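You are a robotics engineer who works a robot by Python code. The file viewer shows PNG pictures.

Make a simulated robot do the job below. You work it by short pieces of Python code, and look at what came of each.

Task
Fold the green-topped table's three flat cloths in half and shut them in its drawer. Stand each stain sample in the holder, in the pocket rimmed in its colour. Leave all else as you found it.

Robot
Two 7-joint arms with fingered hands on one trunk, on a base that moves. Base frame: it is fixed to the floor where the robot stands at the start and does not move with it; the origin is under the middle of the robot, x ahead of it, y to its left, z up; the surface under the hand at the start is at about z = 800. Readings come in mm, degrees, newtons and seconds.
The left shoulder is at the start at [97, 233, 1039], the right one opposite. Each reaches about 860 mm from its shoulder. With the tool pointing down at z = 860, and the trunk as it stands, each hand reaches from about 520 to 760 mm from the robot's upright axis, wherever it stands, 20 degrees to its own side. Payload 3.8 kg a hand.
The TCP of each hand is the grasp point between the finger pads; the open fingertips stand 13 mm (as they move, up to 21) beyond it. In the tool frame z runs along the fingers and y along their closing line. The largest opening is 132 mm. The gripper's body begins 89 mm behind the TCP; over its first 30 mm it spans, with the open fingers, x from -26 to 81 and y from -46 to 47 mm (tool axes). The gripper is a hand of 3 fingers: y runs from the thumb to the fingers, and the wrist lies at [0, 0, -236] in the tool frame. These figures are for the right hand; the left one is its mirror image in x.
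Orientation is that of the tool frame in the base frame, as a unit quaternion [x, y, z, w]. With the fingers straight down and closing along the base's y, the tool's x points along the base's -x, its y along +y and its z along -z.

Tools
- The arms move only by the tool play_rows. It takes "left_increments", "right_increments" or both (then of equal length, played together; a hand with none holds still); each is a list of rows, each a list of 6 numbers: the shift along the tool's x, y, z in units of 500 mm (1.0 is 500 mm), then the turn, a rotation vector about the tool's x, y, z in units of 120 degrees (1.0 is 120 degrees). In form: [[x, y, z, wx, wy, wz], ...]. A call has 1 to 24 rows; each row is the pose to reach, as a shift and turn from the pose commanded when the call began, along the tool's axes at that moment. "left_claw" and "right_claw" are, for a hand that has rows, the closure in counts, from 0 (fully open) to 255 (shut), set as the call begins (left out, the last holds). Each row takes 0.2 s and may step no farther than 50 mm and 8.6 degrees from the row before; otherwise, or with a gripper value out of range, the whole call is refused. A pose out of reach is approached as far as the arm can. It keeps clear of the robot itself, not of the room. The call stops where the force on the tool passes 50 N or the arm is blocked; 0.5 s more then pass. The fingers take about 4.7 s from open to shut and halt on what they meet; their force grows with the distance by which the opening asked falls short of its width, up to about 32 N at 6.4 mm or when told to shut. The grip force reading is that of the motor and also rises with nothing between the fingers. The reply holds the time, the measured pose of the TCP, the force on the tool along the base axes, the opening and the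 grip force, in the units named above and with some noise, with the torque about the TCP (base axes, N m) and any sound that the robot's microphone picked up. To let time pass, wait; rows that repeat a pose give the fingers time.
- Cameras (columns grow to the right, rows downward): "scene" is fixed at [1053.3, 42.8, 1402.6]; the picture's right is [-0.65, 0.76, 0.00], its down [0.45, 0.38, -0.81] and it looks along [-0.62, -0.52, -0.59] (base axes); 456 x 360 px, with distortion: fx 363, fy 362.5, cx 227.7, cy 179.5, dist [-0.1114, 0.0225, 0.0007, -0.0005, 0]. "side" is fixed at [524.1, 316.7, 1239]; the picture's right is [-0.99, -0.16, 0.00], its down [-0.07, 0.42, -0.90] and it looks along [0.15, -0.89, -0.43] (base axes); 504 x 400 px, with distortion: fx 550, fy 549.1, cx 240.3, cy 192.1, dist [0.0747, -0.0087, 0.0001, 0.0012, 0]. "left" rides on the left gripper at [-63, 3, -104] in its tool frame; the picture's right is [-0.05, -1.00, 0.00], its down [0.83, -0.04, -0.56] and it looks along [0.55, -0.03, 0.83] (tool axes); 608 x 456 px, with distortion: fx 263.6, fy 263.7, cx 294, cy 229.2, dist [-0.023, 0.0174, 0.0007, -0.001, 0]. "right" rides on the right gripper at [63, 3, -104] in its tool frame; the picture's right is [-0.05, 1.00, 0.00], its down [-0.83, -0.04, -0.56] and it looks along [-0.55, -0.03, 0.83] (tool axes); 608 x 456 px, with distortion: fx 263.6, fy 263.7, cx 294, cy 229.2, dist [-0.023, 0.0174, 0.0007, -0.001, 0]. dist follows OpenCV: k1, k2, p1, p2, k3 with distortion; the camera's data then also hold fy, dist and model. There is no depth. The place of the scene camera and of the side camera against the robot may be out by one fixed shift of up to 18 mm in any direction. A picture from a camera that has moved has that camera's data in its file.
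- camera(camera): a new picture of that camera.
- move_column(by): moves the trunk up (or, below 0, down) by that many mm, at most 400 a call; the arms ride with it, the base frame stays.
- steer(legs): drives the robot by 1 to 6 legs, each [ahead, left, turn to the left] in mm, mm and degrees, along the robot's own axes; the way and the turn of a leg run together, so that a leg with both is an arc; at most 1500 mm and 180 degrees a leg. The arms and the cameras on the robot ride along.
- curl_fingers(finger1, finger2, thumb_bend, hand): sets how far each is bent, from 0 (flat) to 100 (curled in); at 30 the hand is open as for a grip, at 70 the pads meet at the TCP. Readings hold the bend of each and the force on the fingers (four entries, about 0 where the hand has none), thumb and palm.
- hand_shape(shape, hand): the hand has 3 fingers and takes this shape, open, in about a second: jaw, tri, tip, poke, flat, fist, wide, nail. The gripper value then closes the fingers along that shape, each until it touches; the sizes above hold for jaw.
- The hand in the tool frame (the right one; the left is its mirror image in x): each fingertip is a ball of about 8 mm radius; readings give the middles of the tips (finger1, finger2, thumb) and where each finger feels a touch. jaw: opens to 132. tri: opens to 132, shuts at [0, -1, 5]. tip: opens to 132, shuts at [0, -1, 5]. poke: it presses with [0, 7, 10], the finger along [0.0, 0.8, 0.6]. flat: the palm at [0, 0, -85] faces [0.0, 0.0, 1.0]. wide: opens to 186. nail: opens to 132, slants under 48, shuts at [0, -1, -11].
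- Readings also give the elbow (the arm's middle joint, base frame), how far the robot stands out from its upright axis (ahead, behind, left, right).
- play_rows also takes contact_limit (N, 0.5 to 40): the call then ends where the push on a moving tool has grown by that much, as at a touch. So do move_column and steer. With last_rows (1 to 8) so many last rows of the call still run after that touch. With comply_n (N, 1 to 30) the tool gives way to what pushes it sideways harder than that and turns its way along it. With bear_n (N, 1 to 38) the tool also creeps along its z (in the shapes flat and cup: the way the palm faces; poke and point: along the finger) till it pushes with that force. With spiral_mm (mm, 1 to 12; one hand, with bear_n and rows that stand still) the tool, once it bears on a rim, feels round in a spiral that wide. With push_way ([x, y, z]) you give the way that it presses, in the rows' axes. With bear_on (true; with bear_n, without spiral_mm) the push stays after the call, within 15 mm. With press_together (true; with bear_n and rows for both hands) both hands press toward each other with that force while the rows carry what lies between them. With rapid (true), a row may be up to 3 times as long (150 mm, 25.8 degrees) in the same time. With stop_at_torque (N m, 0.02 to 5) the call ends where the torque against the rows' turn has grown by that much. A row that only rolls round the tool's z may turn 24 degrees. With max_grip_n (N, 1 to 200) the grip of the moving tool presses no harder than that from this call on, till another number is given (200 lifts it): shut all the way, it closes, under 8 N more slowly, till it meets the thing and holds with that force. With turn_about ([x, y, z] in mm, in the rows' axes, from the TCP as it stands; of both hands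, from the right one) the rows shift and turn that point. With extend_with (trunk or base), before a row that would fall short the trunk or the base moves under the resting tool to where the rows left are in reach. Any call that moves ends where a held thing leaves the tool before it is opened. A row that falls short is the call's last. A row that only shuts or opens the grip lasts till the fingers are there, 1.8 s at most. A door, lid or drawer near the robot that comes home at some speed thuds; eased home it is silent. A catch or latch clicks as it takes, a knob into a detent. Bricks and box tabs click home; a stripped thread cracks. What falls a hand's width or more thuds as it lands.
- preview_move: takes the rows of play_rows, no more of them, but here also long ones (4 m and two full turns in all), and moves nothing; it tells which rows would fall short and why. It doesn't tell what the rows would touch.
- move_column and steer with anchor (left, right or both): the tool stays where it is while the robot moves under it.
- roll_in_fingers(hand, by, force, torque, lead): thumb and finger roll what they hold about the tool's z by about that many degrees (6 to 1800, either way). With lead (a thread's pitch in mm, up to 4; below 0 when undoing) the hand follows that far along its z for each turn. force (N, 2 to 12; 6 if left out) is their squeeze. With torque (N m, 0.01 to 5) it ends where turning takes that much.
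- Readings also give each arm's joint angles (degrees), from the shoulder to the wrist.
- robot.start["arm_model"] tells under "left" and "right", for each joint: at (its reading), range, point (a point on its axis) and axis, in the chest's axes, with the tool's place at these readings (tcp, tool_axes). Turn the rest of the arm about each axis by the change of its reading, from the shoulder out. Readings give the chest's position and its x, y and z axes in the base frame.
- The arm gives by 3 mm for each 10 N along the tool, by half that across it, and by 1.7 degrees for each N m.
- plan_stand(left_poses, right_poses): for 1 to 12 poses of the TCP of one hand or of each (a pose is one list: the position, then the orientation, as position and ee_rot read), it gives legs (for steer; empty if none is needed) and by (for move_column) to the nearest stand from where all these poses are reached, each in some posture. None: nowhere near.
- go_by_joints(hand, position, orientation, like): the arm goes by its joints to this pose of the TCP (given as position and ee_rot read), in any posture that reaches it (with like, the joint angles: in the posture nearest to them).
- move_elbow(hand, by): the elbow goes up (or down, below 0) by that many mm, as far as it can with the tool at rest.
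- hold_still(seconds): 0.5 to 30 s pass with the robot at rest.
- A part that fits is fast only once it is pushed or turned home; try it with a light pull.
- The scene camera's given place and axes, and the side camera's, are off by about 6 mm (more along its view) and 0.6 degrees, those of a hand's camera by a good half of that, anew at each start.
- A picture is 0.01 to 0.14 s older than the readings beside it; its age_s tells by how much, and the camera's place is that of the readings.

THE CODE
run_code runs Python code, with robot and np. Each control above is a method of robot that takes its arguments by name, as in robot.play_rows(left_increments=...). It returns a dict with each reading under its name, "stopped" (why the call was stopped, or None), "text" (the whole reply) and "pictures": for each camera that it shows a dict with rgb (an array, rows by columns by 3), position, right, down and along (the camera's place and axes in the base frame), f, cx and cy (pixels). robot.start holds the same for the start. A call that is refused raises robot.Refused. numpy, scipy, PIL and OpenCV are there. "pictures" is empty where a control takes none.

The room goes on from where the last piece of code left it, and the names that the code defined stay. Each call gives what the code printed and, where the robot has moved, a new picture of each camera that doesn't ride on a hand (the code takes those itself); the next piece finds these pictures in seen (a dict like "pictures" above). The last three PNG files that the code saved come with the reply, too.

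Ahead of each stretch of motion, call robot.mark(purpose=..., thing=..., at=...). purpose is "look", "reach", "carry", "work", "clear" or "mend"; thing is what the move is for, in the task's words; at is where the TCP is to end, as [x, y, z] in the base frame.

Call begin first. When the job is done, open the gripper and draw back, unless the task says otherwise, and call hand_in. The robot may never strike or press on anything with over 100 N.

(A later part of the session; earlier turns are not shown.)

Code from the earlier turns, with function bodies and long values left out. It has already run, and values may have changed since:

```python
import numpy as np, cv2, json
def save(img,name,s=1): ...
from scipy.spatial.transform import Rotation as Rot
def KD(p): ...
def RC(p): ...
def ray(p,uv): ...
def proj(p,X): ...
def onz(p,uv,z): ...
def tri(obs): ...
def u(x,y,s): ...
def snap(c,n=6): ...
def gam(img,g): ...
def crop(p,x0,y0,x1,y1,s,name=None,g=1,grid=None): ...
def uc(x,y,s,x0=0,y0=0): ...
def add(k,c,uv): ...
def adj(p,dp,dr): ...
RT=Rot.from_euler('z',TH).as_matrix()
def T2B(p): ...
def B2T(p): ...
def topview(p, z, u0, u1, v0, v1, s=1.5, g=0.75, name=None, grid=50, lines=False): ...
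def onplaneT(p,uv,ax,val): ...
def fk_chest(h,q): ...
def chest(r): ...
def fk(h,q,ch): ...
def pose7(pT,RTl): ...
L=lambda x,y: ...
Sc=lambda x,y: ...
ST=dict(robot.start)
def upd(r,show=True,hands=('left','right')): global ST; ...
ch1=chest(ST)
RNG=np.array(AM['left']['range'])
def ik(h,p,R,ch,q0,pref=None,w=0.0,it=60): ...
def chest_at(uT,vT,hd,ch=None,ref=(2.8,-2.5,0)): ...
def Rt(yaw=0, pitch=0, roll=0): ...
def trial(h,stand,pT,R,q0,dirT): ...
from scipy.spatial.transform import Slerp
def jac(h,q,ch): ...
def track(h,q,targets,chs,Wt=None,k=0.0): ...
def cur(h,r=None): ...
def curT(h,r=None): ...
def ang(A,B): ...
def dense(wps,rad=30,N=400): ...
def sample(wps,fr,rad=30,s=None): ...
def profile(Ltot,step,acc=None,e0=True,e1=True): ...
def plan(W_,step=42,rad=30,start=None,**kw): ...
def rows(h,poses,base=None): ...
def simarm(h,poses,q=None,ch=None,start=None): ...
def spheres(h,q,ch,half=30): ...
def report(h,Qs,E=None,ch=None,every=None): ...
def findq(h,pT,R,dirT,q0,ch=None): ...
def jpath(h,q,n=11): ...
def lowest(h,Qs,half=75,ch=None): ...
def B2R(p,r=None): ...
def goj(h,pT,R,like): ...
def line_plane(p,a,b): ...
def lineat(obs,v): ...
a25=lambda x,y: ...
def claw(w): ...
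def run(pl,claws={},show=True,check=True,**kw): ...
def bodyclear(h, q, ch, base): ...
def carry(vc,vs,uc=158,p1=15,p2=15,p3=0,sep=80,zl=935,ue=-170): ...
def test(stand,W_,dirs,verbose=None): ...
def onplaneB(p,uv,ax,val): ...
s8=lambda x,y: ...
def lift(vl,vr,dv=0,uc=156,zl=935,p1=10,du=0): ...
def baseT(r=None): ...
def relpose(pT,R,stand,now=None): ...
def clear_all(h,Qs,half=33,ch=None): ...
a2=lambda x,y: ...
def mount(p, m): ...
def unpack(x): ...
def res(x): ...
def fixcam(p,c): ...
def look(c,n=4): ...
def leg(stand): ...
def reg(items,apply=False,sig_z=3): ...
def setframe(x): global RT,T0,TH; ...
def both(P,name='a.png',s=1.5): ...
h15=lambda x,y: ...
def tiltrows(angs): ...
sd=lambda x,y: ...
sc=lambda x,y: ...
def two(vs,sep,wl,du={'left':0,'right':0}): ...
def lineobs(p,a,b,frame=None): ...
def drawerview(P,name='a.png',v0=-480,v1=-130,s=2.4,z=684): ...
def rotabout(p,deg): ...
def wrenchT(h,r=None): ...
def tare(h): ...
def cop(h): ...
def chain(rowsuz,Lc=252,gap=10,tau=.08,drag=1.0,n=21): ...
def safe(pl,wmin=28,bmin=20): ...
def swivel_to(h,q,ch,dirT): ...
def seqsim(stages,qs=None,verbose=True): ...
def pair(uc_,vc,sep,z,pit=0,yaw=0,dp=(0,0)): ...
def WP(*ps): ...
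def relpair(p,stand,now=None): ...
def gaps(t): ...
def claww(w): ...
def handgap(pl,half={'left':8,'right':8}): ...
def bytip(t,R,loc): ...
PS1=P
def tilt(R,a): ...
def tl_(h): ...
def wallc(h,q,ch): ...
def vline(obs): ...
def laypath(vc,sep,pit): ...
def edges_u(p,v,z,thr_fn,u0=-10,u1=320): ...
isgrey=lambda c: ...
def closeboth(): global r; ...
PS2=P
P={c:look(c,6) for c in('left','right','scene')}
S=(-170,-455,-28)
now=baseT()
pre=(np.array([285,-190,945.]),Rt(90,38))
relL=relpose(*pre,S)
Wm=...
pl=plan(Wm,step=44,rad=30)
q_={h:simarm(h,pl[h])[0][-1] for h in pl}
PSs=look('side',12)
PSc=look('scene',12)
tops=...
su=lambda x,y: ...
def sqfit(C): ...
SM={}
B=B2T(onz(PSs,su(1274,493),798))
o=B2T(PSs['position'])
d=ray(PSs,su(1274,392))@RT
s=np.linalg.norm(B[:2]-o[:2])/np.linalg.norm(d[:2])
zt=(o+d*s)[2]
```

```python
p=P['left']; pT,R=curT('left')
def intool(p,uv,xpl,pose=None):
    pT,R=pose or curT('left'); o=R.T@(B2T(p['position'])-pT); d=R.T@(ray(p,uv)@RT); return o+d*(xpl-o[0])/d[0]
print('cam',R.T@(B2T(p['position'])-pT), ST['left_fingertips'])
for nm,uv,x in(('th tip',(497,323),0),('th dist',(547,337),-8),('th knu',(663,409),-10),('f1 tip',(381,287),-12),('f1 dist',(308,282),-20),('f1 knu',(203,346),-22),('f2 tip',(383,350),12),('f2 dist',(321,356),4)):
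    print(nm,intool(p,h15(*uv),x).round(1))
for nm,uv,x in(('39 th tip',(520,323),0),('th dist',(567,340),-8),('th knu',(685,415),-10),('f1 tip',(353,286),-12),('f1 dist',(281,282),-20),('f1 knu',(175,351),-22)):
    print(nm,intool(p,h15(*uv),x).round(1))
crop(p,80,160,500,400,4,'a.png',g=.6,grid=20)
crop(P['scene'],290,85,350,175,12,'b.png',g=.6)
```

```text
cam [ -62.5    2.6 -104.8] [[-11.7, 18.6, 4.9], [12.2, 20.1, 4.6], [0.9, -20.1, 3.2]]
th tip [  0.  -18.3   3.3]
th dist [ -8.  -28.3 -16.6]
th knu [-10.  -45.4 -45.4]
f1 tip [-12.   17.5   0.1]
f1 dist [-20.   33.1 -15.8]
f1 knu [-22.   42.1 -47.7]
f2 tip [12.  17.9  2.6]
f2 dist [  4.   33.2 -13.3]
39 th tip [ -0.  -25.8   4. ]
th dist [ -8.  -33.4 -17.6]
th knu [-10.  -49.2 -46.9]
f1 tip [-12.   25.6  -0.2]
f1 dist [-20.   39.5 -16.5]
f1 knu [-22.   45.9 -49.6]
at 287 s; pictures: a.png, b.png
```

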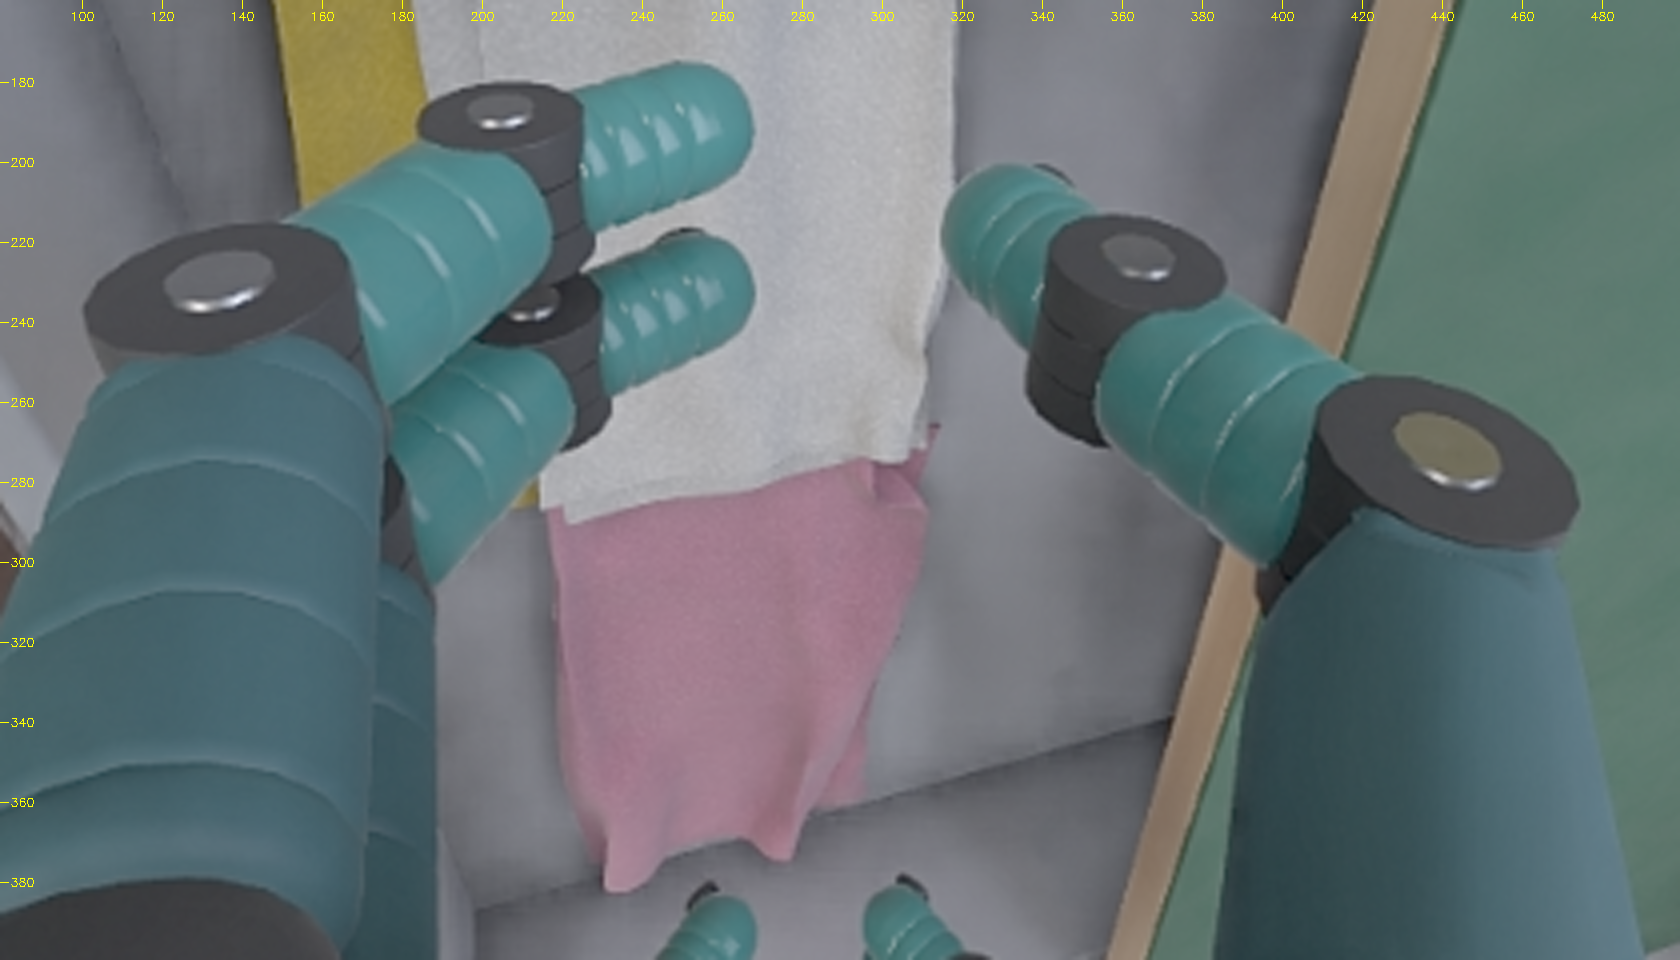

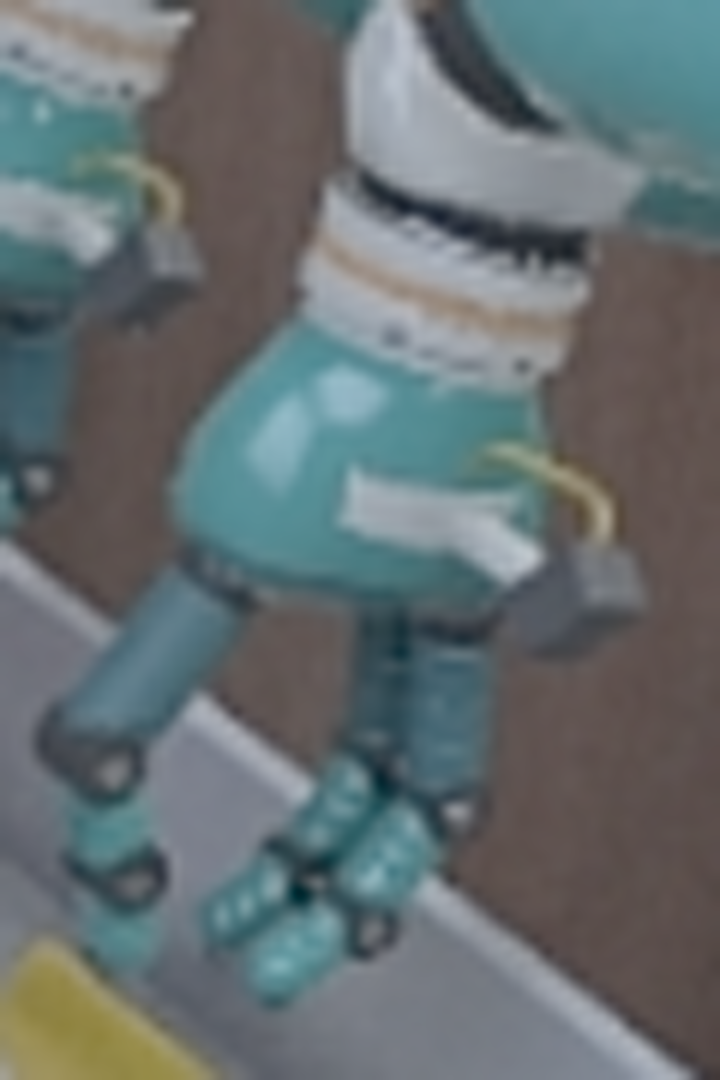

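```python
TILT=33
def Rg(phi,tilt=None): return Rot.from_euler('z',phi,degrees=True).as_matrix()@Rt(90,TILT if tilt is None else tilt)
PK={k:np.array([u,v]) for k,u,v in[('white',364,-467),('yellow',363.5,-522),('orange',363,-577),('red',362,-633),('pink',361,-689),('purple',422.5,-467),('blue',421.5,-522),('green',421,-577),('brown',420.5,-633),('black',419.5,-688)]}
ORDER=['black','pink','brown','red','green','orange','blue','yellow','purple','white']
qL=np.array(ST['left_joint angles'])
def evalstand(S,el,blue=43.2):
    ch=chest_at(*S,ch=ch1); out=[]; q=np.array([60,20,-50,80,-100,60,0.])
    for k in ORDER:
        ph=SM[k][2] if k!='blue' else blue
        for nm,pt,R in((k,SM[k][:2],Rg(ph)),('>'+k,PK[k],Rg(-1))):
            for z in(850,930):
                q,e=findq('left',[pt[0],pt[1],z],R,el,q,ch); mg=np.minimum(q-RNG[:,0],RNG[:,1]-q)
                out.append((nm,z,e,mg.min(),int(mg.argmin())+1,bodyclear('left',q,ch,S),q[3]))
    w=min(out,key=lambda o:o[3]); print(S,el,'err %.1f'%max(o[2] for o in out),'margin %.0f J%d %s %d'%(w[3],w[4],w[0],w[1]),'body %.0f'%min(o[5] for o in out),'J4 %.0f..%.0f'%(min(o[6] for o in out),max(o[6] for o in out)))
for S in[(-200,-460,-30),(-240,-470,-35),(-270,-470,-42),(-230,-440,-40),(-260,-440,-50),(-220,-470,-22)]:
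    for el in([0,1,-.3],[0,.7,-.7]): evalstand(S,el,-46.8)
```

```text
(-200, -460, -30) [0, 1, -0.3] err 0.1 margin 2 J6 black 930 body 170 J4 62..129
(-200, -460, -30) [0, 0.7, -0.7] err 0.1 margin 2 J6 black 930 body 170 J4 62..130
(-240, -470, -35) [0, 1, -0.3] err 0.3 margin 2 J5 blue 850 body 196 J4 62..123
(-240, -470, -35) [0, 0.7, -0.7] err 0.1 margin 2 J6 black 930 body 196 J4 62..124
(-270, -470, -42) [0, 1, -0.3] err 0.2 margin 2 J3 red 850 body 220 J4 66..120
(-270, -470, -42) [0, 0.7, -0.7] err 0.2 margin 2 J6 black 930 body 219 J4 65..121
(-230, -440, -40) [0, 1, -0.3] err 0.6 margin 2 J6 black 930 body 201 J4 64..130
(-230, -440, -40) [0, 0.7, -0.7] err 0.2 margin 2 J6 black 930 body 201 J4 64..130
(-260, -440, -50) [0, 1, -0.3] err 0.3 margin 2 J6 black 930 body 229 J4 72..127
(-260, -440, -50) [0, 0.7, -0.7] err 0.1 margin 2 J6 black 930 body 217 J4 72..128
(-220, -470, -22) [0, 1, -0.3] err 0.1 margin 2 J3 yellow 930 body 156 J4 43..120
(-220, -470, -22) [0, 0.7, -0.7] err 0.1 margin 2 J6 black 930 body 156 J4 43..120
at 287 s; pictures: none, as the robot has not moved
```

```python
import inspect
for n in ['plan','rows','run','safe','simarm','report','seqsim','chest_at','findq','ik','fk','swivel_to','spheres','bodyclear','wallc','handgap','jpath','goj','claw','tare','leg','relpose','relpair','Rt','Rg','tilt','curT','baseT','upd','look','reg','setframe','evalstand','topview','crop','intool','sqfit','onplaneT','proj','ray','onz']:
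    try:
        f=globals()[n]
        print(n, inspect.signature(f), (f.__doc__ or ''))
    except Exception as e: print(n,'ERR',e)
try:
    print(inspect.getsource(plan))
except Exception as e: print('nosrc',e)
ps=look('side','s0'); pc=look('scene','c0')
```

```text
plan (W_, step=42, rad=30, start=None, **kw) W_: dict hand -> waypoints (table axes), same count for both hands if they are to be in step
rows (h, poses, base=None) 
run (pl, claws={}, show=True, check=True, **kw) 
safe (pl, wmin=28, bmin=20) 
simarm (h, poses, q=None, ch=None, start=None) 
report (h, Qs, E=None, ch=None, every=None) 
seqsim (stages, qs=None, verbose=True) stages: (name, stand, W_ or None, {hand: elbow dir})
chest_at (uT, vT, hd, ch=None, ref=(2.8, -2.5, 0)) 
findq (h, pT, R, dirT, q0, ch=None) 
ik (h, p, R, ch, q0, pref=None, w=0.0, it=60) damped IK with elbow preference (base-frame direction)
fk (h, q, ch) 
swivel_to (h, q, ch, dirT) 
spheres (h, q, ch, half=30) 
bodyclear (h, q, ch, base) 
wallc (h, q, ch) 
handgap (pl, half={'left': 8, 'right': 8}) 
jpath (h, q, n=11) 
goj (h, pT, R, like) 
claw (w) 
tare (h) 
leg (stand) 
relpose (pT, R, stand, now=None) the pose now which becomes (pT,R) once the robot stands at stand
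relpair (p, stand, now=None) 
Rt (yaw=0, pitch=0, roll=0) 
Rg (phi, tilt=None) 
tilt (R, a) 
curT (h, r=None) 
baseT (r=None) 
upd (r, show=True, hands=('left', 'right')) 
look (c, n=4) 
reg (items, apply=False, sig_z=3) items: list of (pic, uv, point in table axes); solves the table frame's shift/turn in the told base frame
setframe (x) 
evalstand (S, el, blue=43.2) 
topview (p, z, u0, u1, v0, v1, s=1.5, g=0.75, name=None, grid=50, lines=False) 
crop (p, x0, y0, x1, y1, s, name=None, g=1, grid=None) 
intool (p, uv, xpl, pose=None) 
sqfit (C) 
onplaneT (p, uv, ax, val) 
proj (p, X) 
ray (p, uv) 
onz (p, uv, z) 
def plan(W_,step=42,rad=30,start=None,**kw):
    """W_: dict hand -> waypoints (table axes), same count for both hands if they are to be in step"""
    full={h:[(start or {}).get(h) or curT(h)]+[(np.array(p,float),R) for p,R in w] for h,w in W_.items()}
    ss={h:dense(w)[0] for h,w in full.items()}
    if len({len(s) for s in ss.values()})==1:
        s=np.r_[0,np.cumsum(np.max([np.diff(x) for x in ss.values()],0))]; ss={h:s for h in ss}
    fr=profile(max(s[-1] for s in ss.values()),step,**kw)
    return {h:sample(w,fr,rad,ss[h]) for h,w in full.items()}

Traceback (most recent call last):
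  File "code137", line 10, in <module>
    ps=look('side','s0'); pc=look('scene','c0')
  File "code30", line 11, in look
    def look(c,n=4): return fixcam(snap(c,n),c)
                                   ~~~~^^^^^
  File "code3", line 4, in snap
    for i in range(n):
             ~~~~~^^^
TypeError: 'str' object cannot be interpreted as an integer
at 287 s; pictures: none, as the robot has not moved
```

```python
ps=look('side'); pc=look('scene')
crop(ps,0,0,504,400,2,'s0'); crop(pc,0,0,456,360,2,'c0')
```

```text
Traceback (most recent call last):
  File "code139", line 2, in <module>
    crop(ps,0,0,504,400,2,'s0'); crop(pc,0,0,456,360,2,'c0')
    ~~~~^^^^^^^^^^^^^^^^^^^^^^^
  File "code3", line 22, in crop
    if name: Image.fromarray(im).save(name)
             ~~~~~~~~~~~~~~~~~~~~~~~~^^^^^^
ValueError: unknown file extension:
at 287 s; pictures: none, as the robot has not moved
```

```python
crop(ps,0,0,504,400,2,'s0.png'); crop(pc,0,0,456,360,2,'c0.png')
print(RNG)
```

```text
[[ -66.  170.]
 [ -23.  147.]
 [-147.  147.]
 [   2.  144.]
 [-164.  164.]
 [-115.  115.]
 [-172.  172.]]
at 287 s; pictures: s0.png, c0.png
```

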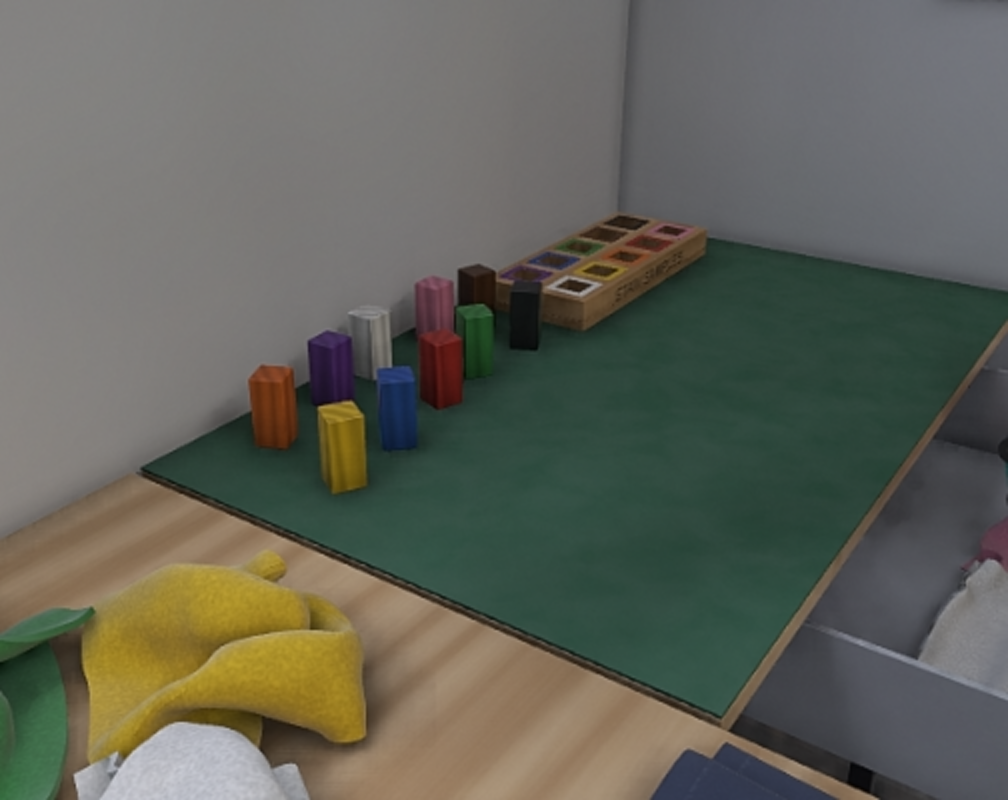

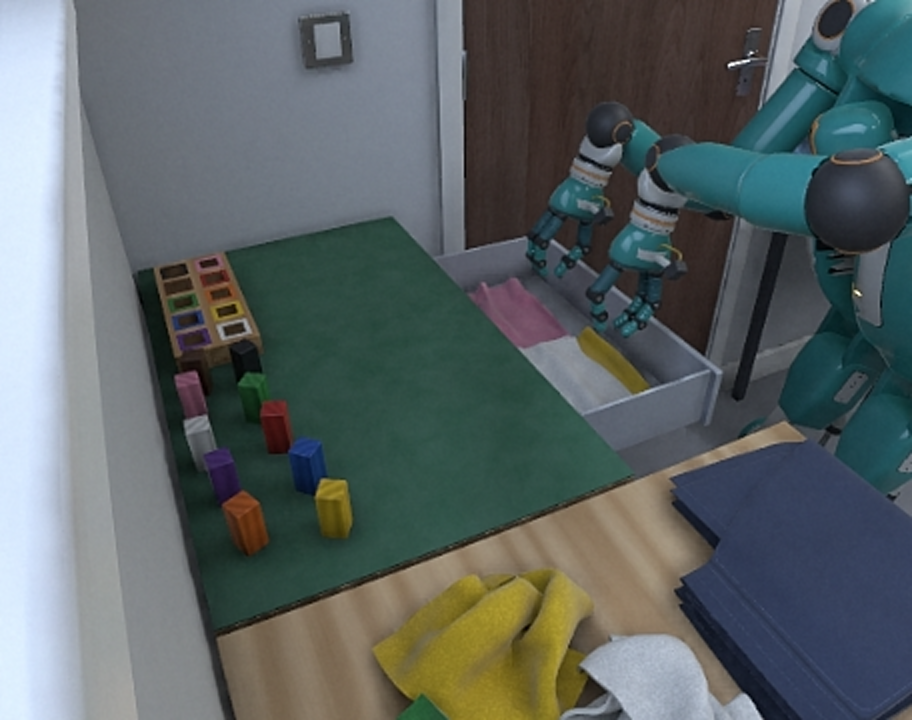

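```python
print(ST['stands out'],ST['chest position'],ST['trunk travel left (down, up)'])
ch=chest(ST)
for h in('left','right'):
    p,R,pts,_=fk(h,ST[h+'_joint angles'],ch); print(h,B2T(pts).round(), np.linalg.norm(pts[3]-pts[1]),np.linalg.norm(pts[5]-pts[3]))
def seqposes(blue=43.2,zl=925):
    W=[]
    for k in ORDER:
        ph=SM[k][2] if k!='blue' else blue
        s=SM[k]; pk=PK[k]
        W+=[([s[0],s[1],905],Rg(ph)),([s[0],s[1],850],Rg(ph)),([s[0],s[1],zl],Rg(ph)),([pk[0],pk[1],zl],Rg(-1)),([pk[0],pk[1],855],Rg(-1)),([pk[0],pk[1],905],Rg(-1))]
    return [(np.array(p,float),R) for p,R in W]
def lin(W,st=60):
    out=[]
    for a,b in zip(W[:-1],W[1:]):
        n=int(np.ceil(max(np.linalg.norm(b[0]-a[0])/st,1))); sl=Slerp([0,1],Rot.from_matrix([a[1],b[1]]))
        for s in np.arange(1,n+1)/n: out.append((a[0]+(b[0]-a[0])*s,sl(s).as_matrix()))
    return out
import time
def ev2(S,el,blue=43.2):
    ch=chest_at(*S,ch=ch1); W=seqposes(blue)
    q,e=findq('left',W[0][0],W[0][1],el,[60,20,-50,80,-100,60,0.],ch)
    Qs,E=simarm('left',lin(W,120),q,ch)
    mg=np.minimum(Qs-RNG[:,0],RNG[:,1]-Qs)
    print(S,el,'q0',q.round().tolist(),'err %.1f'%E.max(),'marg',mg.min(0).round().tolist(),'J4 %.0f..%.0f'%(Qs[:,3].min(),Qs[:,3].max()),'|J6| %.0f'%np.abs(Qs[:,5]).min(),'body %.0f'%min(bodyclear('left',x,ch,S) for x in Qs[::4]),'qend',Qs[-1].round().tolist())
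t=time.time()
for S in [(-290,-430,-35),(-300,-420,-45),(-260,-440,-28)]:
    for el in [(0,1,0),(0,1,-1),(0,.3,-1)]:
        ev2(S,el)
print(time.time()-t)
```

```text
[560.0, 280.0, 340.0, 320.0] [-94.9, -25.9, 1179.9] [-477.0, 4.0]
left [[-510.   66. 1177.]
 [-469.  120. 1192.]
 [-374.  112. 1176.]
 [-156.   64. 1132.]
 [-147.  -32. 1106.]
 [-190. -225. 1063.]
 [-175. -225. 1010.]] 323.7611221605934 299.0459052180185
right [[-617. -265. 1177.]
 [-627. -333. 1179.]
 [-591. -355. 1092.]
 [-479. -407.  900.]
 [-386. -413.  934.]
 [-223. -410. 1054.]
 [-202. -410. 1003.]] 323.79483803149674 299.08994425662814
(-290, -430, -35) (0, 1, 0) q0 [53.0, 68.0, -47.0, 105.0, -134.0, 98.0, 15.0] err 28.0 marg [66.0, 19.0, 0.0, 20.0, 20.0, 15.0, 36.0] J4 22..120 |J6| 12 body 234 qend [78.0, 69.0, -80.0, 103.0, -127.0, 74.0, 5.0]
(-290, -430, -35) (0, 1, -1) q0 [37.0, 46.0, -15.0, 104.0, -160.0, 113.0, -9.0] err 3.1 marg [46.0, 13.0, 99.0, 19.0, 1.0, 1.0, 109.0] J4 21..118 |J6| 10 body 218 qend [51.0, 57.0, -40.0, 102.0, -142.0, 92.0, -13.0]
(-290, -430, -35) (0, 0.3, -1) q0 [37.0, 46.0, -15.0, 104.0, -160.0, 113.0, -9.0] err 3.1 marg [46.0, 13.0, 99.0, 19.0, 1.0, 1.0, 109.0] J4 21..118 |J6| 10 body 218 qend [51.0, 57.0, -40.0, 102.0, -142.0, 92.0, -13.0]
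(-300, -420, -45) (0, 1, 0) q0 [35.0, 76.0, -31.0, 110.0, -134.0, 99.0, 16.0] err 105.8 marg [0.0, 0.0, 90.0, 25.0, 10.0, 14.0, 67.0] J4 46..119 |J6| 5 body 259 qend [39.0, 68.0, -31.0, 108.0, -139.0, 91.0, -8.0]
(-300, -420, -45) (0, 1, -1) q0 [25.0, 56.0, -6.0, 110.0, -154.0, 113.0, -3.0] err 119.6 marg [0.0, 0.0, 90.0, 25.0, 5.0, 1.0, 67.0] J4 46..119 |J6| 3 body 246 qend [39.0, 68.0, -31.0, 108.0, -139.0, 91.0, -8.0]
(-300, -420, -45) (0, 0.3, -1) q0 [25.0, 56.0, -6.0, 110.0, -154.0, 113.0, -3.0] err 119.6 marg [0.0, 0.0, 90.0, 25.0, 5.0, 1.0, 67.0] J4 46..119 |J6| 3 body 246 qend [39.0, 68.0, -31.0, 108.0, -139.0, 91.0, -8.0]
(-260, -440, -28) (0, 1, 0) q0 [60.0, 62.0, -54.0, 106.0, -135.0, 99.0, 16.0] err 1.3 marg [75.0, 25.0, 54.0, 18.0, 14.0, 14.0, 27.0] J4 20..120 |J6| 9 body 209 qend [56.0, 51.0, -44.0, 103.0, -143.0, 93.0, -12.0]
(-260, -440, -28) (0, 1, -1) q0 [44.0, 45.0, -25.0, 105.0, -157.0, 113.0, -5.0] err 153.6 marg [0.0, 0.0, 71.0, 18.0, 3.0, 1.0, 0.0] J4 20..118 |J6| 6 body 194 qend [-66.0, 146.0, 59.0, 108.0, 66.0, -55.0, -169.0]
(-260, -440, -28) (0, 0.3, -1) q0 [44.0, 45.0, -25.0, 105.0, -157.0, 113.0, -5.0] err 153.6 marg [0.0, 0.0, 71.0, 18.0, 3.0, 1.0, 0.0] J4 20..118 |J6| 6 body 194 qend [-66.0, 146.0, 59.0, 108.0, 66.0, -55.0, -169.0]
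2.9772818088531494
at 287 s; pictures: none, as the robot has not moved
```

```python
for S in [(-250,-445,-28),(-240,-455,-25),(-230,-455,-30),(-250,-460,-22)]:
    ev2(S,(0,1,0)); ev2(S,(0,1,.3))
S3=(-245,-452,-27)
preL=relpose((335,-360,950),Rg(20),S3); print(preL[0].round())
WA={'right':[((-225,-475,838),Rt(0,45)),((-296,-508,805),Rt(0,62)),((-300,-510,740),Rt(0,69)),((-288,-510,712),Rt(0,70))],
    'left':[((-100,-170,900),Rt(160,20)),preL]}
plA=plan(WA,step=36)
safe(plA); print(handgap(plA))
```

```text
(-250, -445, -28) (0, 1, 0) q0 [59.0, 63.0, -53.0, 108.0, -135.0, 100.0, 17.0] err 4.4 marg [83.0, 24.0, 38.0, 21.0, 18.0, 13.0, 24.0] J4 33..123 |J6| 8 body 209 qend [59.0, 54.0, -50.0, 106.0, -140.0, 91.0, -8.0]
(-250, -445, -28) (0, 1, 0.3) q0 [76.0, 69.0, -78.0, 109.0, -125.0, 89.0, 26.0] err 0.5 marg [78.0, 24.0, 29.0, 21.0, 25.0, 24.0, 28.0] J4 34..123 |J6| 9 body 217 qend [68.0, 60.0, -64.0, 106.0, -134.0, 85.0, -0.0]
(-240, -455, -25) (0, 1, 0) q0 [61.0, 61.0, -55.0, 109.0, -135.0, 100.0, 16.0] err 1.2 marg [78.0, 26.0, 59.0, 22.0, 14.0, 13.0, 29.0] J4 35..122 |J6| 9 body 200 qend [57.0, 50.0, -46.0, 106.0, -143.0, 94.0, -11.0]
(-240, -455, -25) (0, 1, 0.3) q0 [78.0, 66.0, -79.0, 109.0, -126.0, 89.0, 26.0] err 0.5 marg [77.0, 26.0, 34.0, 20.0, 28.0, 25.0, 32.0] J4 35..124 |J6| 10 body 209 qend [76.0, 59.0, -74.0, 107.0, -131.0, 80.0, 4.0]
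(-230, -455, -30) (0, 1, 0) q0 [53.0, 67.0, -49.0, 115.0, -135.0, 103.0, 20.0] err 1.3 marg [60.0, 13.0, 81.0, 15.0, 19.0, 10.0, 122.0] J4 52..129 |J6| 14 body 211 qend [61.0, 62.0, -57.0, 113.0, -136.0, 89.0, 1.0]
(-230, -455, -30) (0, 1, 0.3) q0 [72.0, 73.0, -75.0, 116.0, -126.0, 91.0, 30.0] err 7.7 marg [76.0, 17.0, 9.0, 15.0, 20.0, 22.0, 33.0] J4 52..129 |J6| 10 body 222 qend [65.0, 64.0, -63.0, 113.0, -134.0, 87.0, 4.0]
(-250, -460, -22) (0, 1, 0) q0 [64.0, 58.0, -58.0, 104.0, -135.0, 98.0, 14.0] err 1317.7 marg [0.0, 0.0, 0.0, 0.0, 0.0, 0.0, 0.0] J4 2..144 |J6| 4 body -15 qend [72.0, 54.0, -66.0, 102.0, -134.0, 83.0, -4.0]
(-250, -460, -22) (0, 1, 0.3) q0 [80.0, 63.0, -81.0, 104.0, -125.0, 87.0, 23.0] err 1302.8 marg [0.0, 0.0, 0.0, 0.0, 0.0, 0.0, 0.0] J4 2..144 |J6| 4 body -15 qend [72.0, 54.0, -66.0, 102.0, -134.0, 83.0, -4.0]
[-11.  82. 950.]
right n 12 walls {'right': (240, 'fore', 9), 'back': (586, 'fing', 0)} min joint margin [ 48.  32. 136.  17.  76.  12.  97.] err 0.0 max dq 13 end q [-15.  17.   3.  99.  88. -23. -75.] elbow [-768. -391.  886.]
   body 103
left n 12 walls {'right': (534, 'hand', 0), 'back': (466, 'fing', 11)} min joint margin [75. 54. 51. 24. 45. 31. 73.] err 0.0 max dq 8 end q [  95.   76.  -96.  120. -119.   82.   27.] elbow [-200.  288. 1256.]
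   body 175
safe
(90, 'hand', 'cam', 0)
at 287 s; pictures: scene, side
```

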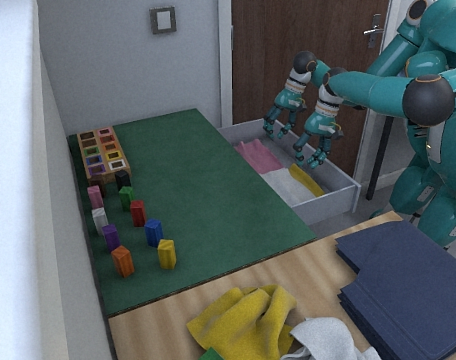

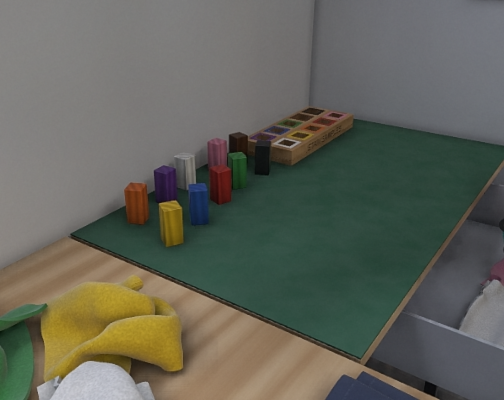

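```python
S3=(-240,-455,-26)
preL=relpose((335,-380,950),Rg(18),S3); print(preL[0].round())
WA['left'][-1]=preL
plA=plan(WA,step=36)
if safe(plA):
    robot.mark(purpose='reach',thing='drawer',at=list(map(float,T2B((-288,-510,712)))))
    r=run(plA,check=False)
pr=look('right',3); crop(pr,0,0,608,456,1.5,'r.png',g=.7)
```

```text
[-10.  55. 950.]
right n 12 walls {'right': (240, 'fore', 9), 'back': (586, 'fing', 0)} min joint margin [ 48.  32. 136.  17.  76.  12.  97.] err 0.0 max dq 13 end q [-15.  17.   3.  99.  88. -23. -75.] elbow [-768. -391.  886.]
   body 103
left n 12 walls {'right': (534, 'hand', 0), 'back': (467, 'fing', 11)} min joint margin [74. 54. 51. 25. 45. 31. 73.] err 0.0 max dq 8 end q [  96.   72.  -96.  119. -119.   82.   27.] elbow [-190.  270. 1256.]
   body 175
safe
t 290.1 stopped: None | base [-85.4, -37.2, -42.7] chest [-94.8, -26.0, 1179.9] pitch 8.3 out [520.0, 280.0, 540.0, 430.0] trunk [-477.0, 4.0]
  right T [-288.1 -509.1  711.4] F [ 0.3  0.5 -0.2] w 22.6 g 0.1 elb [-766.8 -387.5  884.9] q [-15.3, 16.7, 3.9, 99.7, 86.2, -23.7, -74.1]
  left T [-10.9  53.9 950.8] F [-0.2  0.  -0.2] w 22.6 g 0.0 elb [-188.9  268.2 1255.1] q [96.0, 71.9, -95.4, 118.8, -118.4, 82.5, 27.2]
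at 290 s; pictures: scene, side, r.png
```

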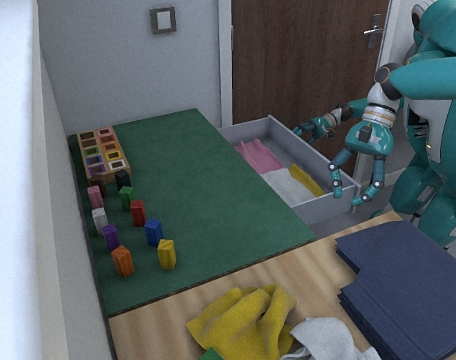

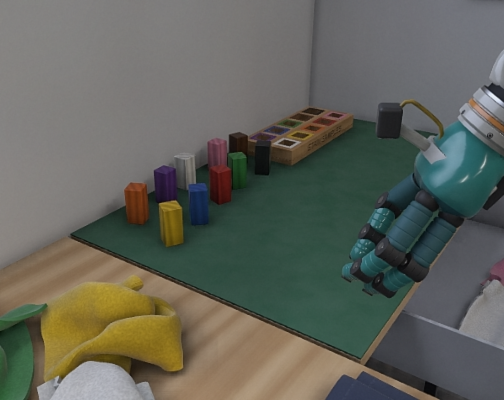

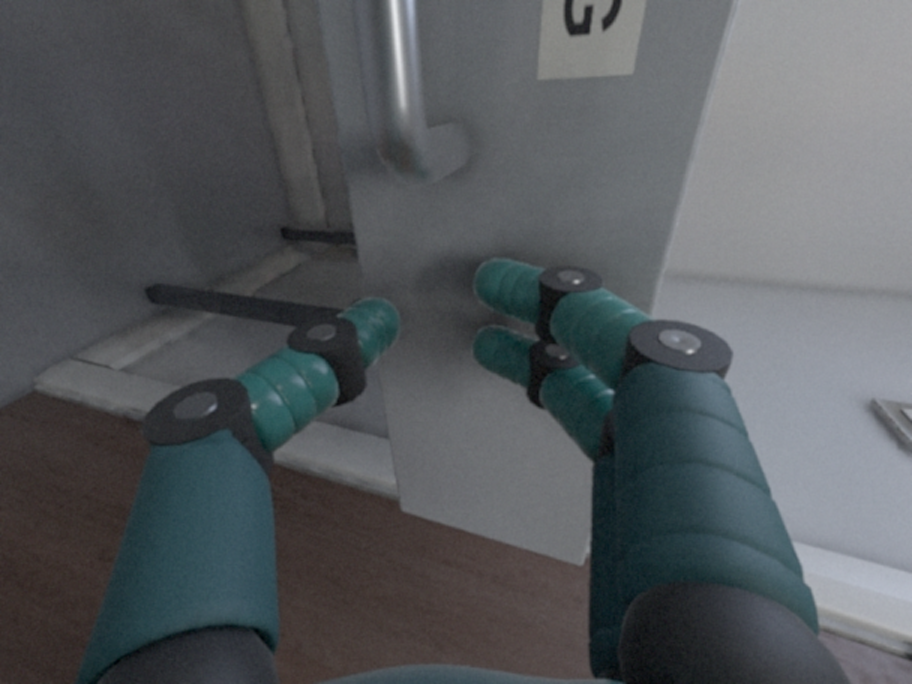

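```python
pl=plan({'right':[((-38,-510,712),Rt(0,70))]},step=22,acc=6)
if safe(pl):
    robot.mark(purpose='work',thing='drawer',at=list(map(float,T2B((-10,-510,712)))))
    r=run(pl,check=False)
    F=np.array(r['right_wrist_force'])@RT
    if r['stopped'] is None and abs(F[0])<9:
        pl=plan({'right':[((2,-510,712),Rt(0,70))]},step=4,acc=4)
        r=run(pl,check=False,contact_limit=9)
        print(r['text'][-600:])
pr=look('right',3); crop(pr,0,0,608,456,1.5,'r.png',g=.7)
```

```text
right n 15 walls {'right': (240, 'hand', 14), 'back': (496, 'fing', 14)} min joint margin [ 51.  35. 143.  45.  79.  91.  99.] err 0.0 max dq 5 end q [ 25.  12.   1.  62.  73. -18. -66.] elbow [-531. -421.  882.]
   body 130
safe
t 293.7 stopped: None | base [-85.3, -37.2, -42.7] chest [-95.5, -25.3, 1180.5] pitch 8.1 out [660.0, 280.0, 540.0, 360.0] trunk [-477.0, 4.0]
  right T [ -38.2 -510.   713.7] F [-2.1  1.1 -0.4] w 22.6 g 0.0 elb [-531.8 -422.3  882.9] q [24.9, 12.1, 0.0, 61.7, 74.7, -17.6, -66.8]
   right_touch [None, [-14.7, 18.9, 14.9], None]
t 296.3 stopped: stopped in row 11 (right hand): the force on the tool changed by as much as was asked; the commanded pose now lies on the row's line, as far along as the tool got | base [-85.3, -37.2, -42.7] chest [-95.6, -25.3, 1180.5] pitch 8.1 out [690.0, 280.0, 540.0, 340.0] trunk [-478.0, 4.0]
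  right T [  -6.8 -509.9  711.6] F [-2.6 -0.1  0.2] w 22.2 g 0.0 elb [-494.5 -423.9  897.9] q [31.5, 11.4, 0.4, 52.2, 80.8, -16.5, -74.1]
   right_touch [None, [-13.1, 18.8, 14.9], None]
les: [31.5, 11.4, 0.4, 52.2, 80.8, -16.5, -74.1]
right_elbow: [-152.9, -363.1, 897.9]
right joints allow a turn about the tool's z of: [270.0, -100.0]
trunk travel left (down, up): [-478.0, 4.0]
robot x, y, heading: [-85.3, -37.2, -42.7]
stands out: [690.0, 280.0, 540.0, 340.0]
chest position: [-95.6, -25.3, 1180.5]
chest axes: [[0.7288, -0.6701, -0.1412], [0.6768, 0.7361, 0.0001], [0.1039, -0.0956, 0.99]]
heard: thud
stops so far: 1
stopped in row 11 (right hand): the force on the tool changed by as much as was asked; the commanded pose now lies on the row's line, as far along as the tool got
at 296 s; pictures: scene, side, r.png
```

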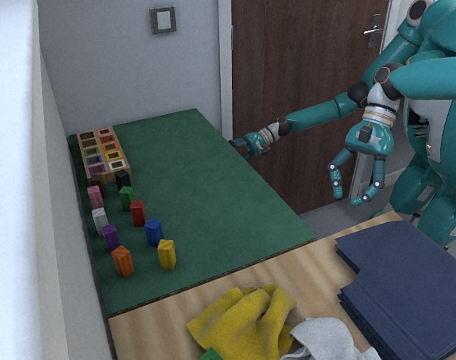

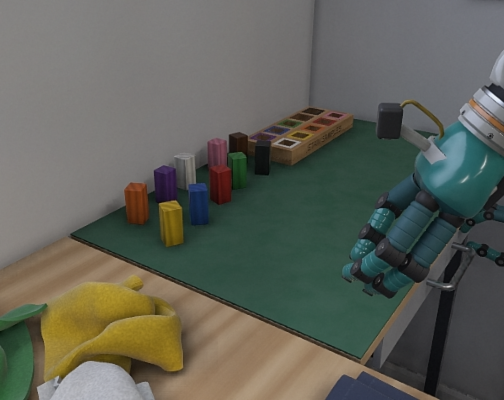

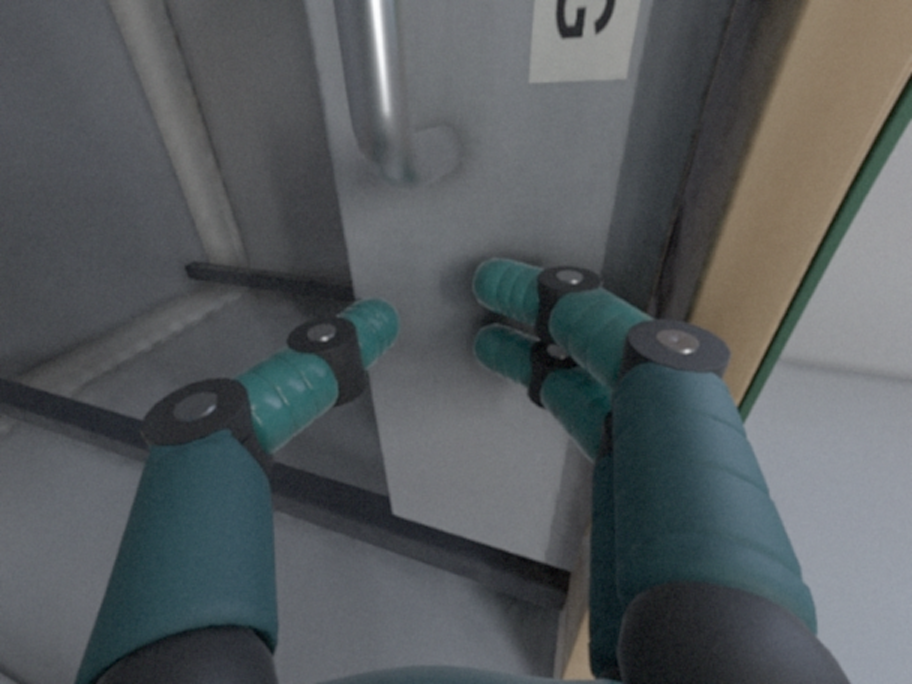

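```python
RZ=lambda a:Rot.from_euler('z',a,degrees=True).as_matrix()
chS=chest_at(*S3,ch=ch1)
print('door handle',B2T(onplaneT(pc,(372,32),1,-765)) if False else onplaneT(pc,(372,32),1,-765))
for fin,yaw,pit in [((-20,-600,890),20,80),((10,-590,890),20,80),((20,-610,880),15,85),((30,-600,900),15,75)]:
    rp=relpose(fin,RZ(yaw)@Rt(0,pit),S3)
    pl=plan({'right':[((-110,-500,722),Rt(0,70)),rp]},step=40)
    Qs,E=simarm('right',pl['right']); q=Qs[-1]
    print(fin,yaw,pit,rp[0].round(),'E %.1f'%E.max(),'body',round(min(bodyclear('right',x,chest(ST),baseT()) for x in Qs)),'q',q.round(),'marg',np.minimum(Qs-RNG[:,0],RNG[:,1]-Qs).min(0).round())
    print('    at stand: wall',wallc('right',q,chS),'pts',B2T(fk('right',q,chS)[2][[1,3,5]]).round().tolist())
```

```text
door handle [-853.7 -765.  1007.5]
(-20, -600, 890) 20 80 [-331. -213.  890.] E 0.0 body -17 q [-31.  13. -23. 139.  57. -34. -58.] marg [ 35.  33. 124.   5.  89.  81. 105.]
    at stand: wall (55, 'upper') pts [[-349.0, -671.0, 1181.0], [-534.0, -638.0, 918.0], [-238.0, -682.0, 930.0]]
(10, -590, 890) 20 80 [-303. -198.  890.] E 0.0 body -6 q [-27.   8. -24. 136.  50. -37. -55.] marg [ 39.  30. 123.   8.  89.  78. 105.]
    at stand: wall (54, 'upper') pts [[-348.0, -672.0, 1181.0], [-502.0, -623.0, 900.0], [-208.0, -672.0, 930.0]]
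(20, -610, 880) 15 85 [-290. -217.  880.] E 0.0 body 7 q [-25.  10. -25. 131.  61. -24. -63.] marg [ 41.  31. 122.  13.  89.  88. 105.]
    at stand: wall (54, 'upper') pts [[-348.0, -672.0, 1180.0], [-504.0, -639.0, 899.0], [-207.0, -673.0, 900.0]]
(30, -600, 900) 15 75 [-282. -206.  900.] E 0.0 body -40 q [-26.  -2. -24. 139.  33. -46. -45.] marg [ 40.  21. 123.   5.  89.  69. 105.]
    at stand: wall (54, 'upper') pts [[-348.0, -672.0, 1181.0], [-470.0, -578.0, 895.0], [-190.0, -662.0, 960.0]]
at 296 s; pictures: none, as the robot has not moved
```

```python
for fin,yaw,pit in [((80,-640,885),10,85),((90,-630,880),12,88),((100,-650,880),8,88),((70,-640,875),14,90)]:
    rp=relpose(fin,RZ(yaw)@Rt(0,pit),S3)
    pl=plan({'right':[((-110,-500,722),Rt(0,70)),rp]},step=40)
    Qs,E=simarm('right',pl['right']); q=Qs[-1]
    print(fin,yaw,pit,rp[0].round(),'E %.1f'%E.max(),'body',round(min(bodyclear('right',x,chest(ST),baseT()) for x in Qs)),'q',q.round(),'marg',np.minimum(Qs-RNG[:,0],RNG[:,1]-Qs).min(0).round())
    SP=spheres('right',q,chS,12)
    print('    at stand: wall',wallc('right',q,chS),'pts',B2T(fk('right',q,chS)[2][[1,3,5]]).round().tolist(),'low over table',min(round(c[2]-r_) for c,r_,n in SP if c[0]+r_>-20))
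    # left arm through the whole sample sequence
    W=seqposes(); ql=np.array(ST['left_joint angles']); Ql,El=simarm('left',lin([(np.array([335,-380,950.]),Rg(18))]+W,120),ql,chS)
    d=min(np.linalg.norm(a-b)-ra-rb for x in Ql[::2] for a,ra,na in spheres('left',x,chS,20) for b,rb,nb in SP)
    print('    gap to left',round(d))
report('left',Ql,El,chS,every=12)
print(leg(S3))
```

```text
(80, -640, 885) 10 85 [-227. -238.  885.] E 0.0 body -7 q [-18.   0. -20. 126.  50. -29. -55.] marg [ 48.  23. 127.  18.  89.  86. 105.]
    at stand: wall (53, 'upper') pts [[-346.0, -673.0, 1179.0], [-442.0, -616.0, 875.0], [-152.0, -683.0, 905.0]] low over table 844
    gap to left 161
(90, -630, 880) 12 88 [-218. -227.  880.] E 0.0 body 7 q [-15.   4. -23. 121.  58. -23. -61.] marg [ 51.  27. 124.  23.  89.  90. 105.]
    at stand: wall (52, 'upper') pts [[-345.0, -674.0, 1179.0], [-437.0, -640.0, 870.0], [-141.0, -682.0, 887.0]] low over table 835
    gap to left 155
(100, -650, 880) 8 88 [-205. -245.  880.] E 0.0 body 1 q [-14.   1. -21. 120.  55. -22. -59.] marg [ 52.  24. 126.  24.  89.  90. 105.]
    at stand: wall (52, 'upper') pts [[-345.0, -674.0, 1179.0], [-427.0, -629.0, 868.0], [-134.0, -685.0, 887.0]] low over table 835
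    gap to left 148
(70, -640, 875) 14 90 [-237. -240.  875.] E 0.0 body 38 q [-15.  12. -24. 121.  75. -18. -72.] marg [ 51.  33. 123.  23.  89.  92. 100.]
    at stand: wall (39, 'upper') pts [[-345.0, -674.0, 1179.0], [-458.0, -679.0, 875.0], [-159.0, -700.0, 874.0]] low over table 826
    gap to left 174
left n 110 walls {'right': (37, 'fing', 17), 'back': (16, 'fing', 102)} min joint margin [69. 23.  5. 20. 23. 33. 36.] err 0.1 max dq 70 end q [  94.   62.  -99.  108. -125.   68.   14.] elbow [ 206. -196. 1230.]
     0 [ 360. -367.  905.] [  91.   68.  -97.  110. -121.   81.   32.] elb [ 197. -158. 1230.]
     12 [ 439. -327.  850.] [  82.   76. -100.   99. -129.   47.   -4.] elb [ 176. -104. 1210.]
     24 [ 424. -377.  925.] [  91.   80.  -99.  105. -118.   47.  -21.] elb [ 170. -101. 1249.]
     36 [ 357. -326.  925.] [  93.   91. -104.  122. -128.   51.   -8.] elb [ 132.  -51. 1264.]
     48 [ 403. -482.  925.] [  99.   63. -103.  101. -119.   56.   -3.] elb [ 203. -195. 1252.]
     60 [ 399. -285.  925.] [  97.   84. -108.  112. -122.   63.   13.] elb [ 155.  -84. 1266.]
     72 [ 361. -238.  925.] [  97.   88. -109.  117. -121.   73.   28.] elb [ 144.  -69. 1269.]
     84 [ 342. -183.  925.] [  86.  115. -107.  120. -112.   29.  -48.] elb [  25.   26. 1281.]
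     96 [ 428. -267.  925.] [  90.   90. -102.  107. -121.   51.   -8.] elb [ 138.  -57. 1258.]
     108 [ 364. -467.  855.] [  89.   58. -100.  104. -130.   66.   17.] elb [ 210. -206. 1201.]
[438.7811262911983, -206.3442152701442, -7.999999999999997]
at 296 s; pictures: none, as the robot has not moved
```

```python
rp=relpose((78,-638,888),RZ(15)@Rt(0,91),S3)
pl=plan({'right':[((-110,-500,722),Rt(0,70)),rp]},step=40)
if safe(pl):
    robot.mark(purpose='clear',thing='drawer',at=list(map(float,T2B(rp[0]))))
    r=run(pl,check=False)
    q=ST['right_joint angles']; print('at stand',wallc('right',q,chS),min(round(c[2]-r_) for c,r_,n in spheres('right',q,chS,12) if c[0]+r_>-20))
ps=look('side')
a=crop(ps,330,200,504,400,4,g=.7); p0=dict(robot.start['pictures']['side']); p0['rgb']=p0['rgb'].astype(np.float32); b=crop(p0,330,200,504,400,4,g=.7)
save(np.hstack([a,b]),'a.png')
```

```text
right n 13 walls {'right': (242, 'hand', 0), 'back': (480, 'fing', 0)} min joint margin [ 53.  33. 124.  22.  89.  91. 103.] err 0.0 max dq 10 end q [-13.  11. -23. 122.  73. -20. -69.] elbow [-745. -347.  872.]
   body 36
safe
t 299.4 stopped: None | base [-85.4, -37.2, -42.7] chest [-94.8, -26.0, 1179.9] pitch 8.3 out [520.0, 280.0, 540.0, 360.0] trunk [-478.0, 4.0]
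  right T [-228.4 -237.2  887.8] F [ 0.6 -0.3  0. ] w 22.2 g 0.1 elb [-744.1 -350.5  870.8] q [-12.8, 11.3, -22.9, 121.6, 73.9, -20.1, -69.4]
at stand (37, 'upper') 838
at 299 s; pictures: scene, side, a.png
```

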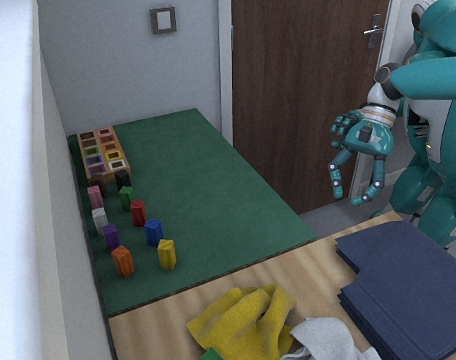

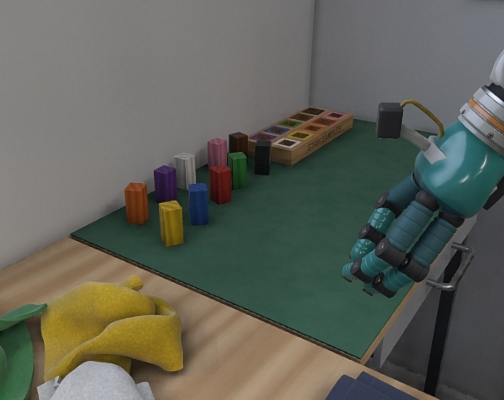

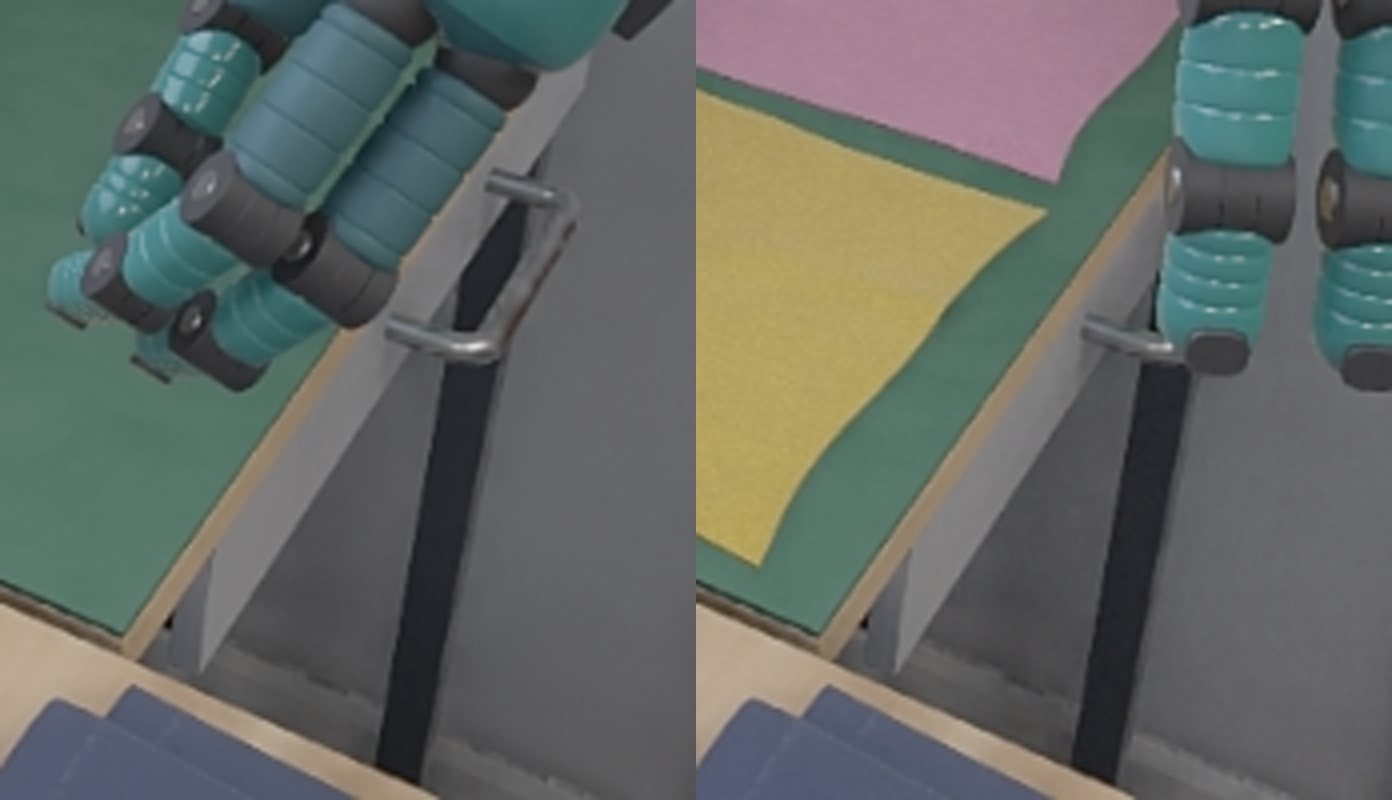

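```python
robot.mark(purpose='reach',thing='black stain sample',at=list(map(float,T2B((335,-380,950)))))
r=upd(robot.steer(legs=[leg(S3)])); print(baseT())
pl_=look('left',4); pr=look('right',4)
crop(pl_,0,0,608,456,2,'l.png',g=.7,grid=50); crop(pr,0,0,608,456,1.5,'r.png',g=.7,grid=50)
```

```text
t 302.3 stopped: None | base [64.3, -507.3, -51.0] chest [55.7, -494.2, 1179.7] pitch 8.3 out [520.0, 280.0, 540.0, 360.0] trunk [-477.0, 5.0]
  left T [ 337.2 -394.4  951.1] F [-0.5  0.3 -0.3] w 22.6 g 0.0 elb [ 193.1 -155.9 1255.2] q [96.0, 71.9, -95.3, 118.8, -118.4, 82.5, 27.3]
  right T [  79.4 -650.8  888.3] F [ 0.5 -0.1  0.2] w 22.2 g 0.1 elb [-446.9 -688.   870.9] q [-12.8, 11.4, -22.8, 121.7, 74.0, -20.1, -69.3]
[-236.9 -464.2  -26.3]
at 302 s; pictures: scene, side, l.png, r.png
```

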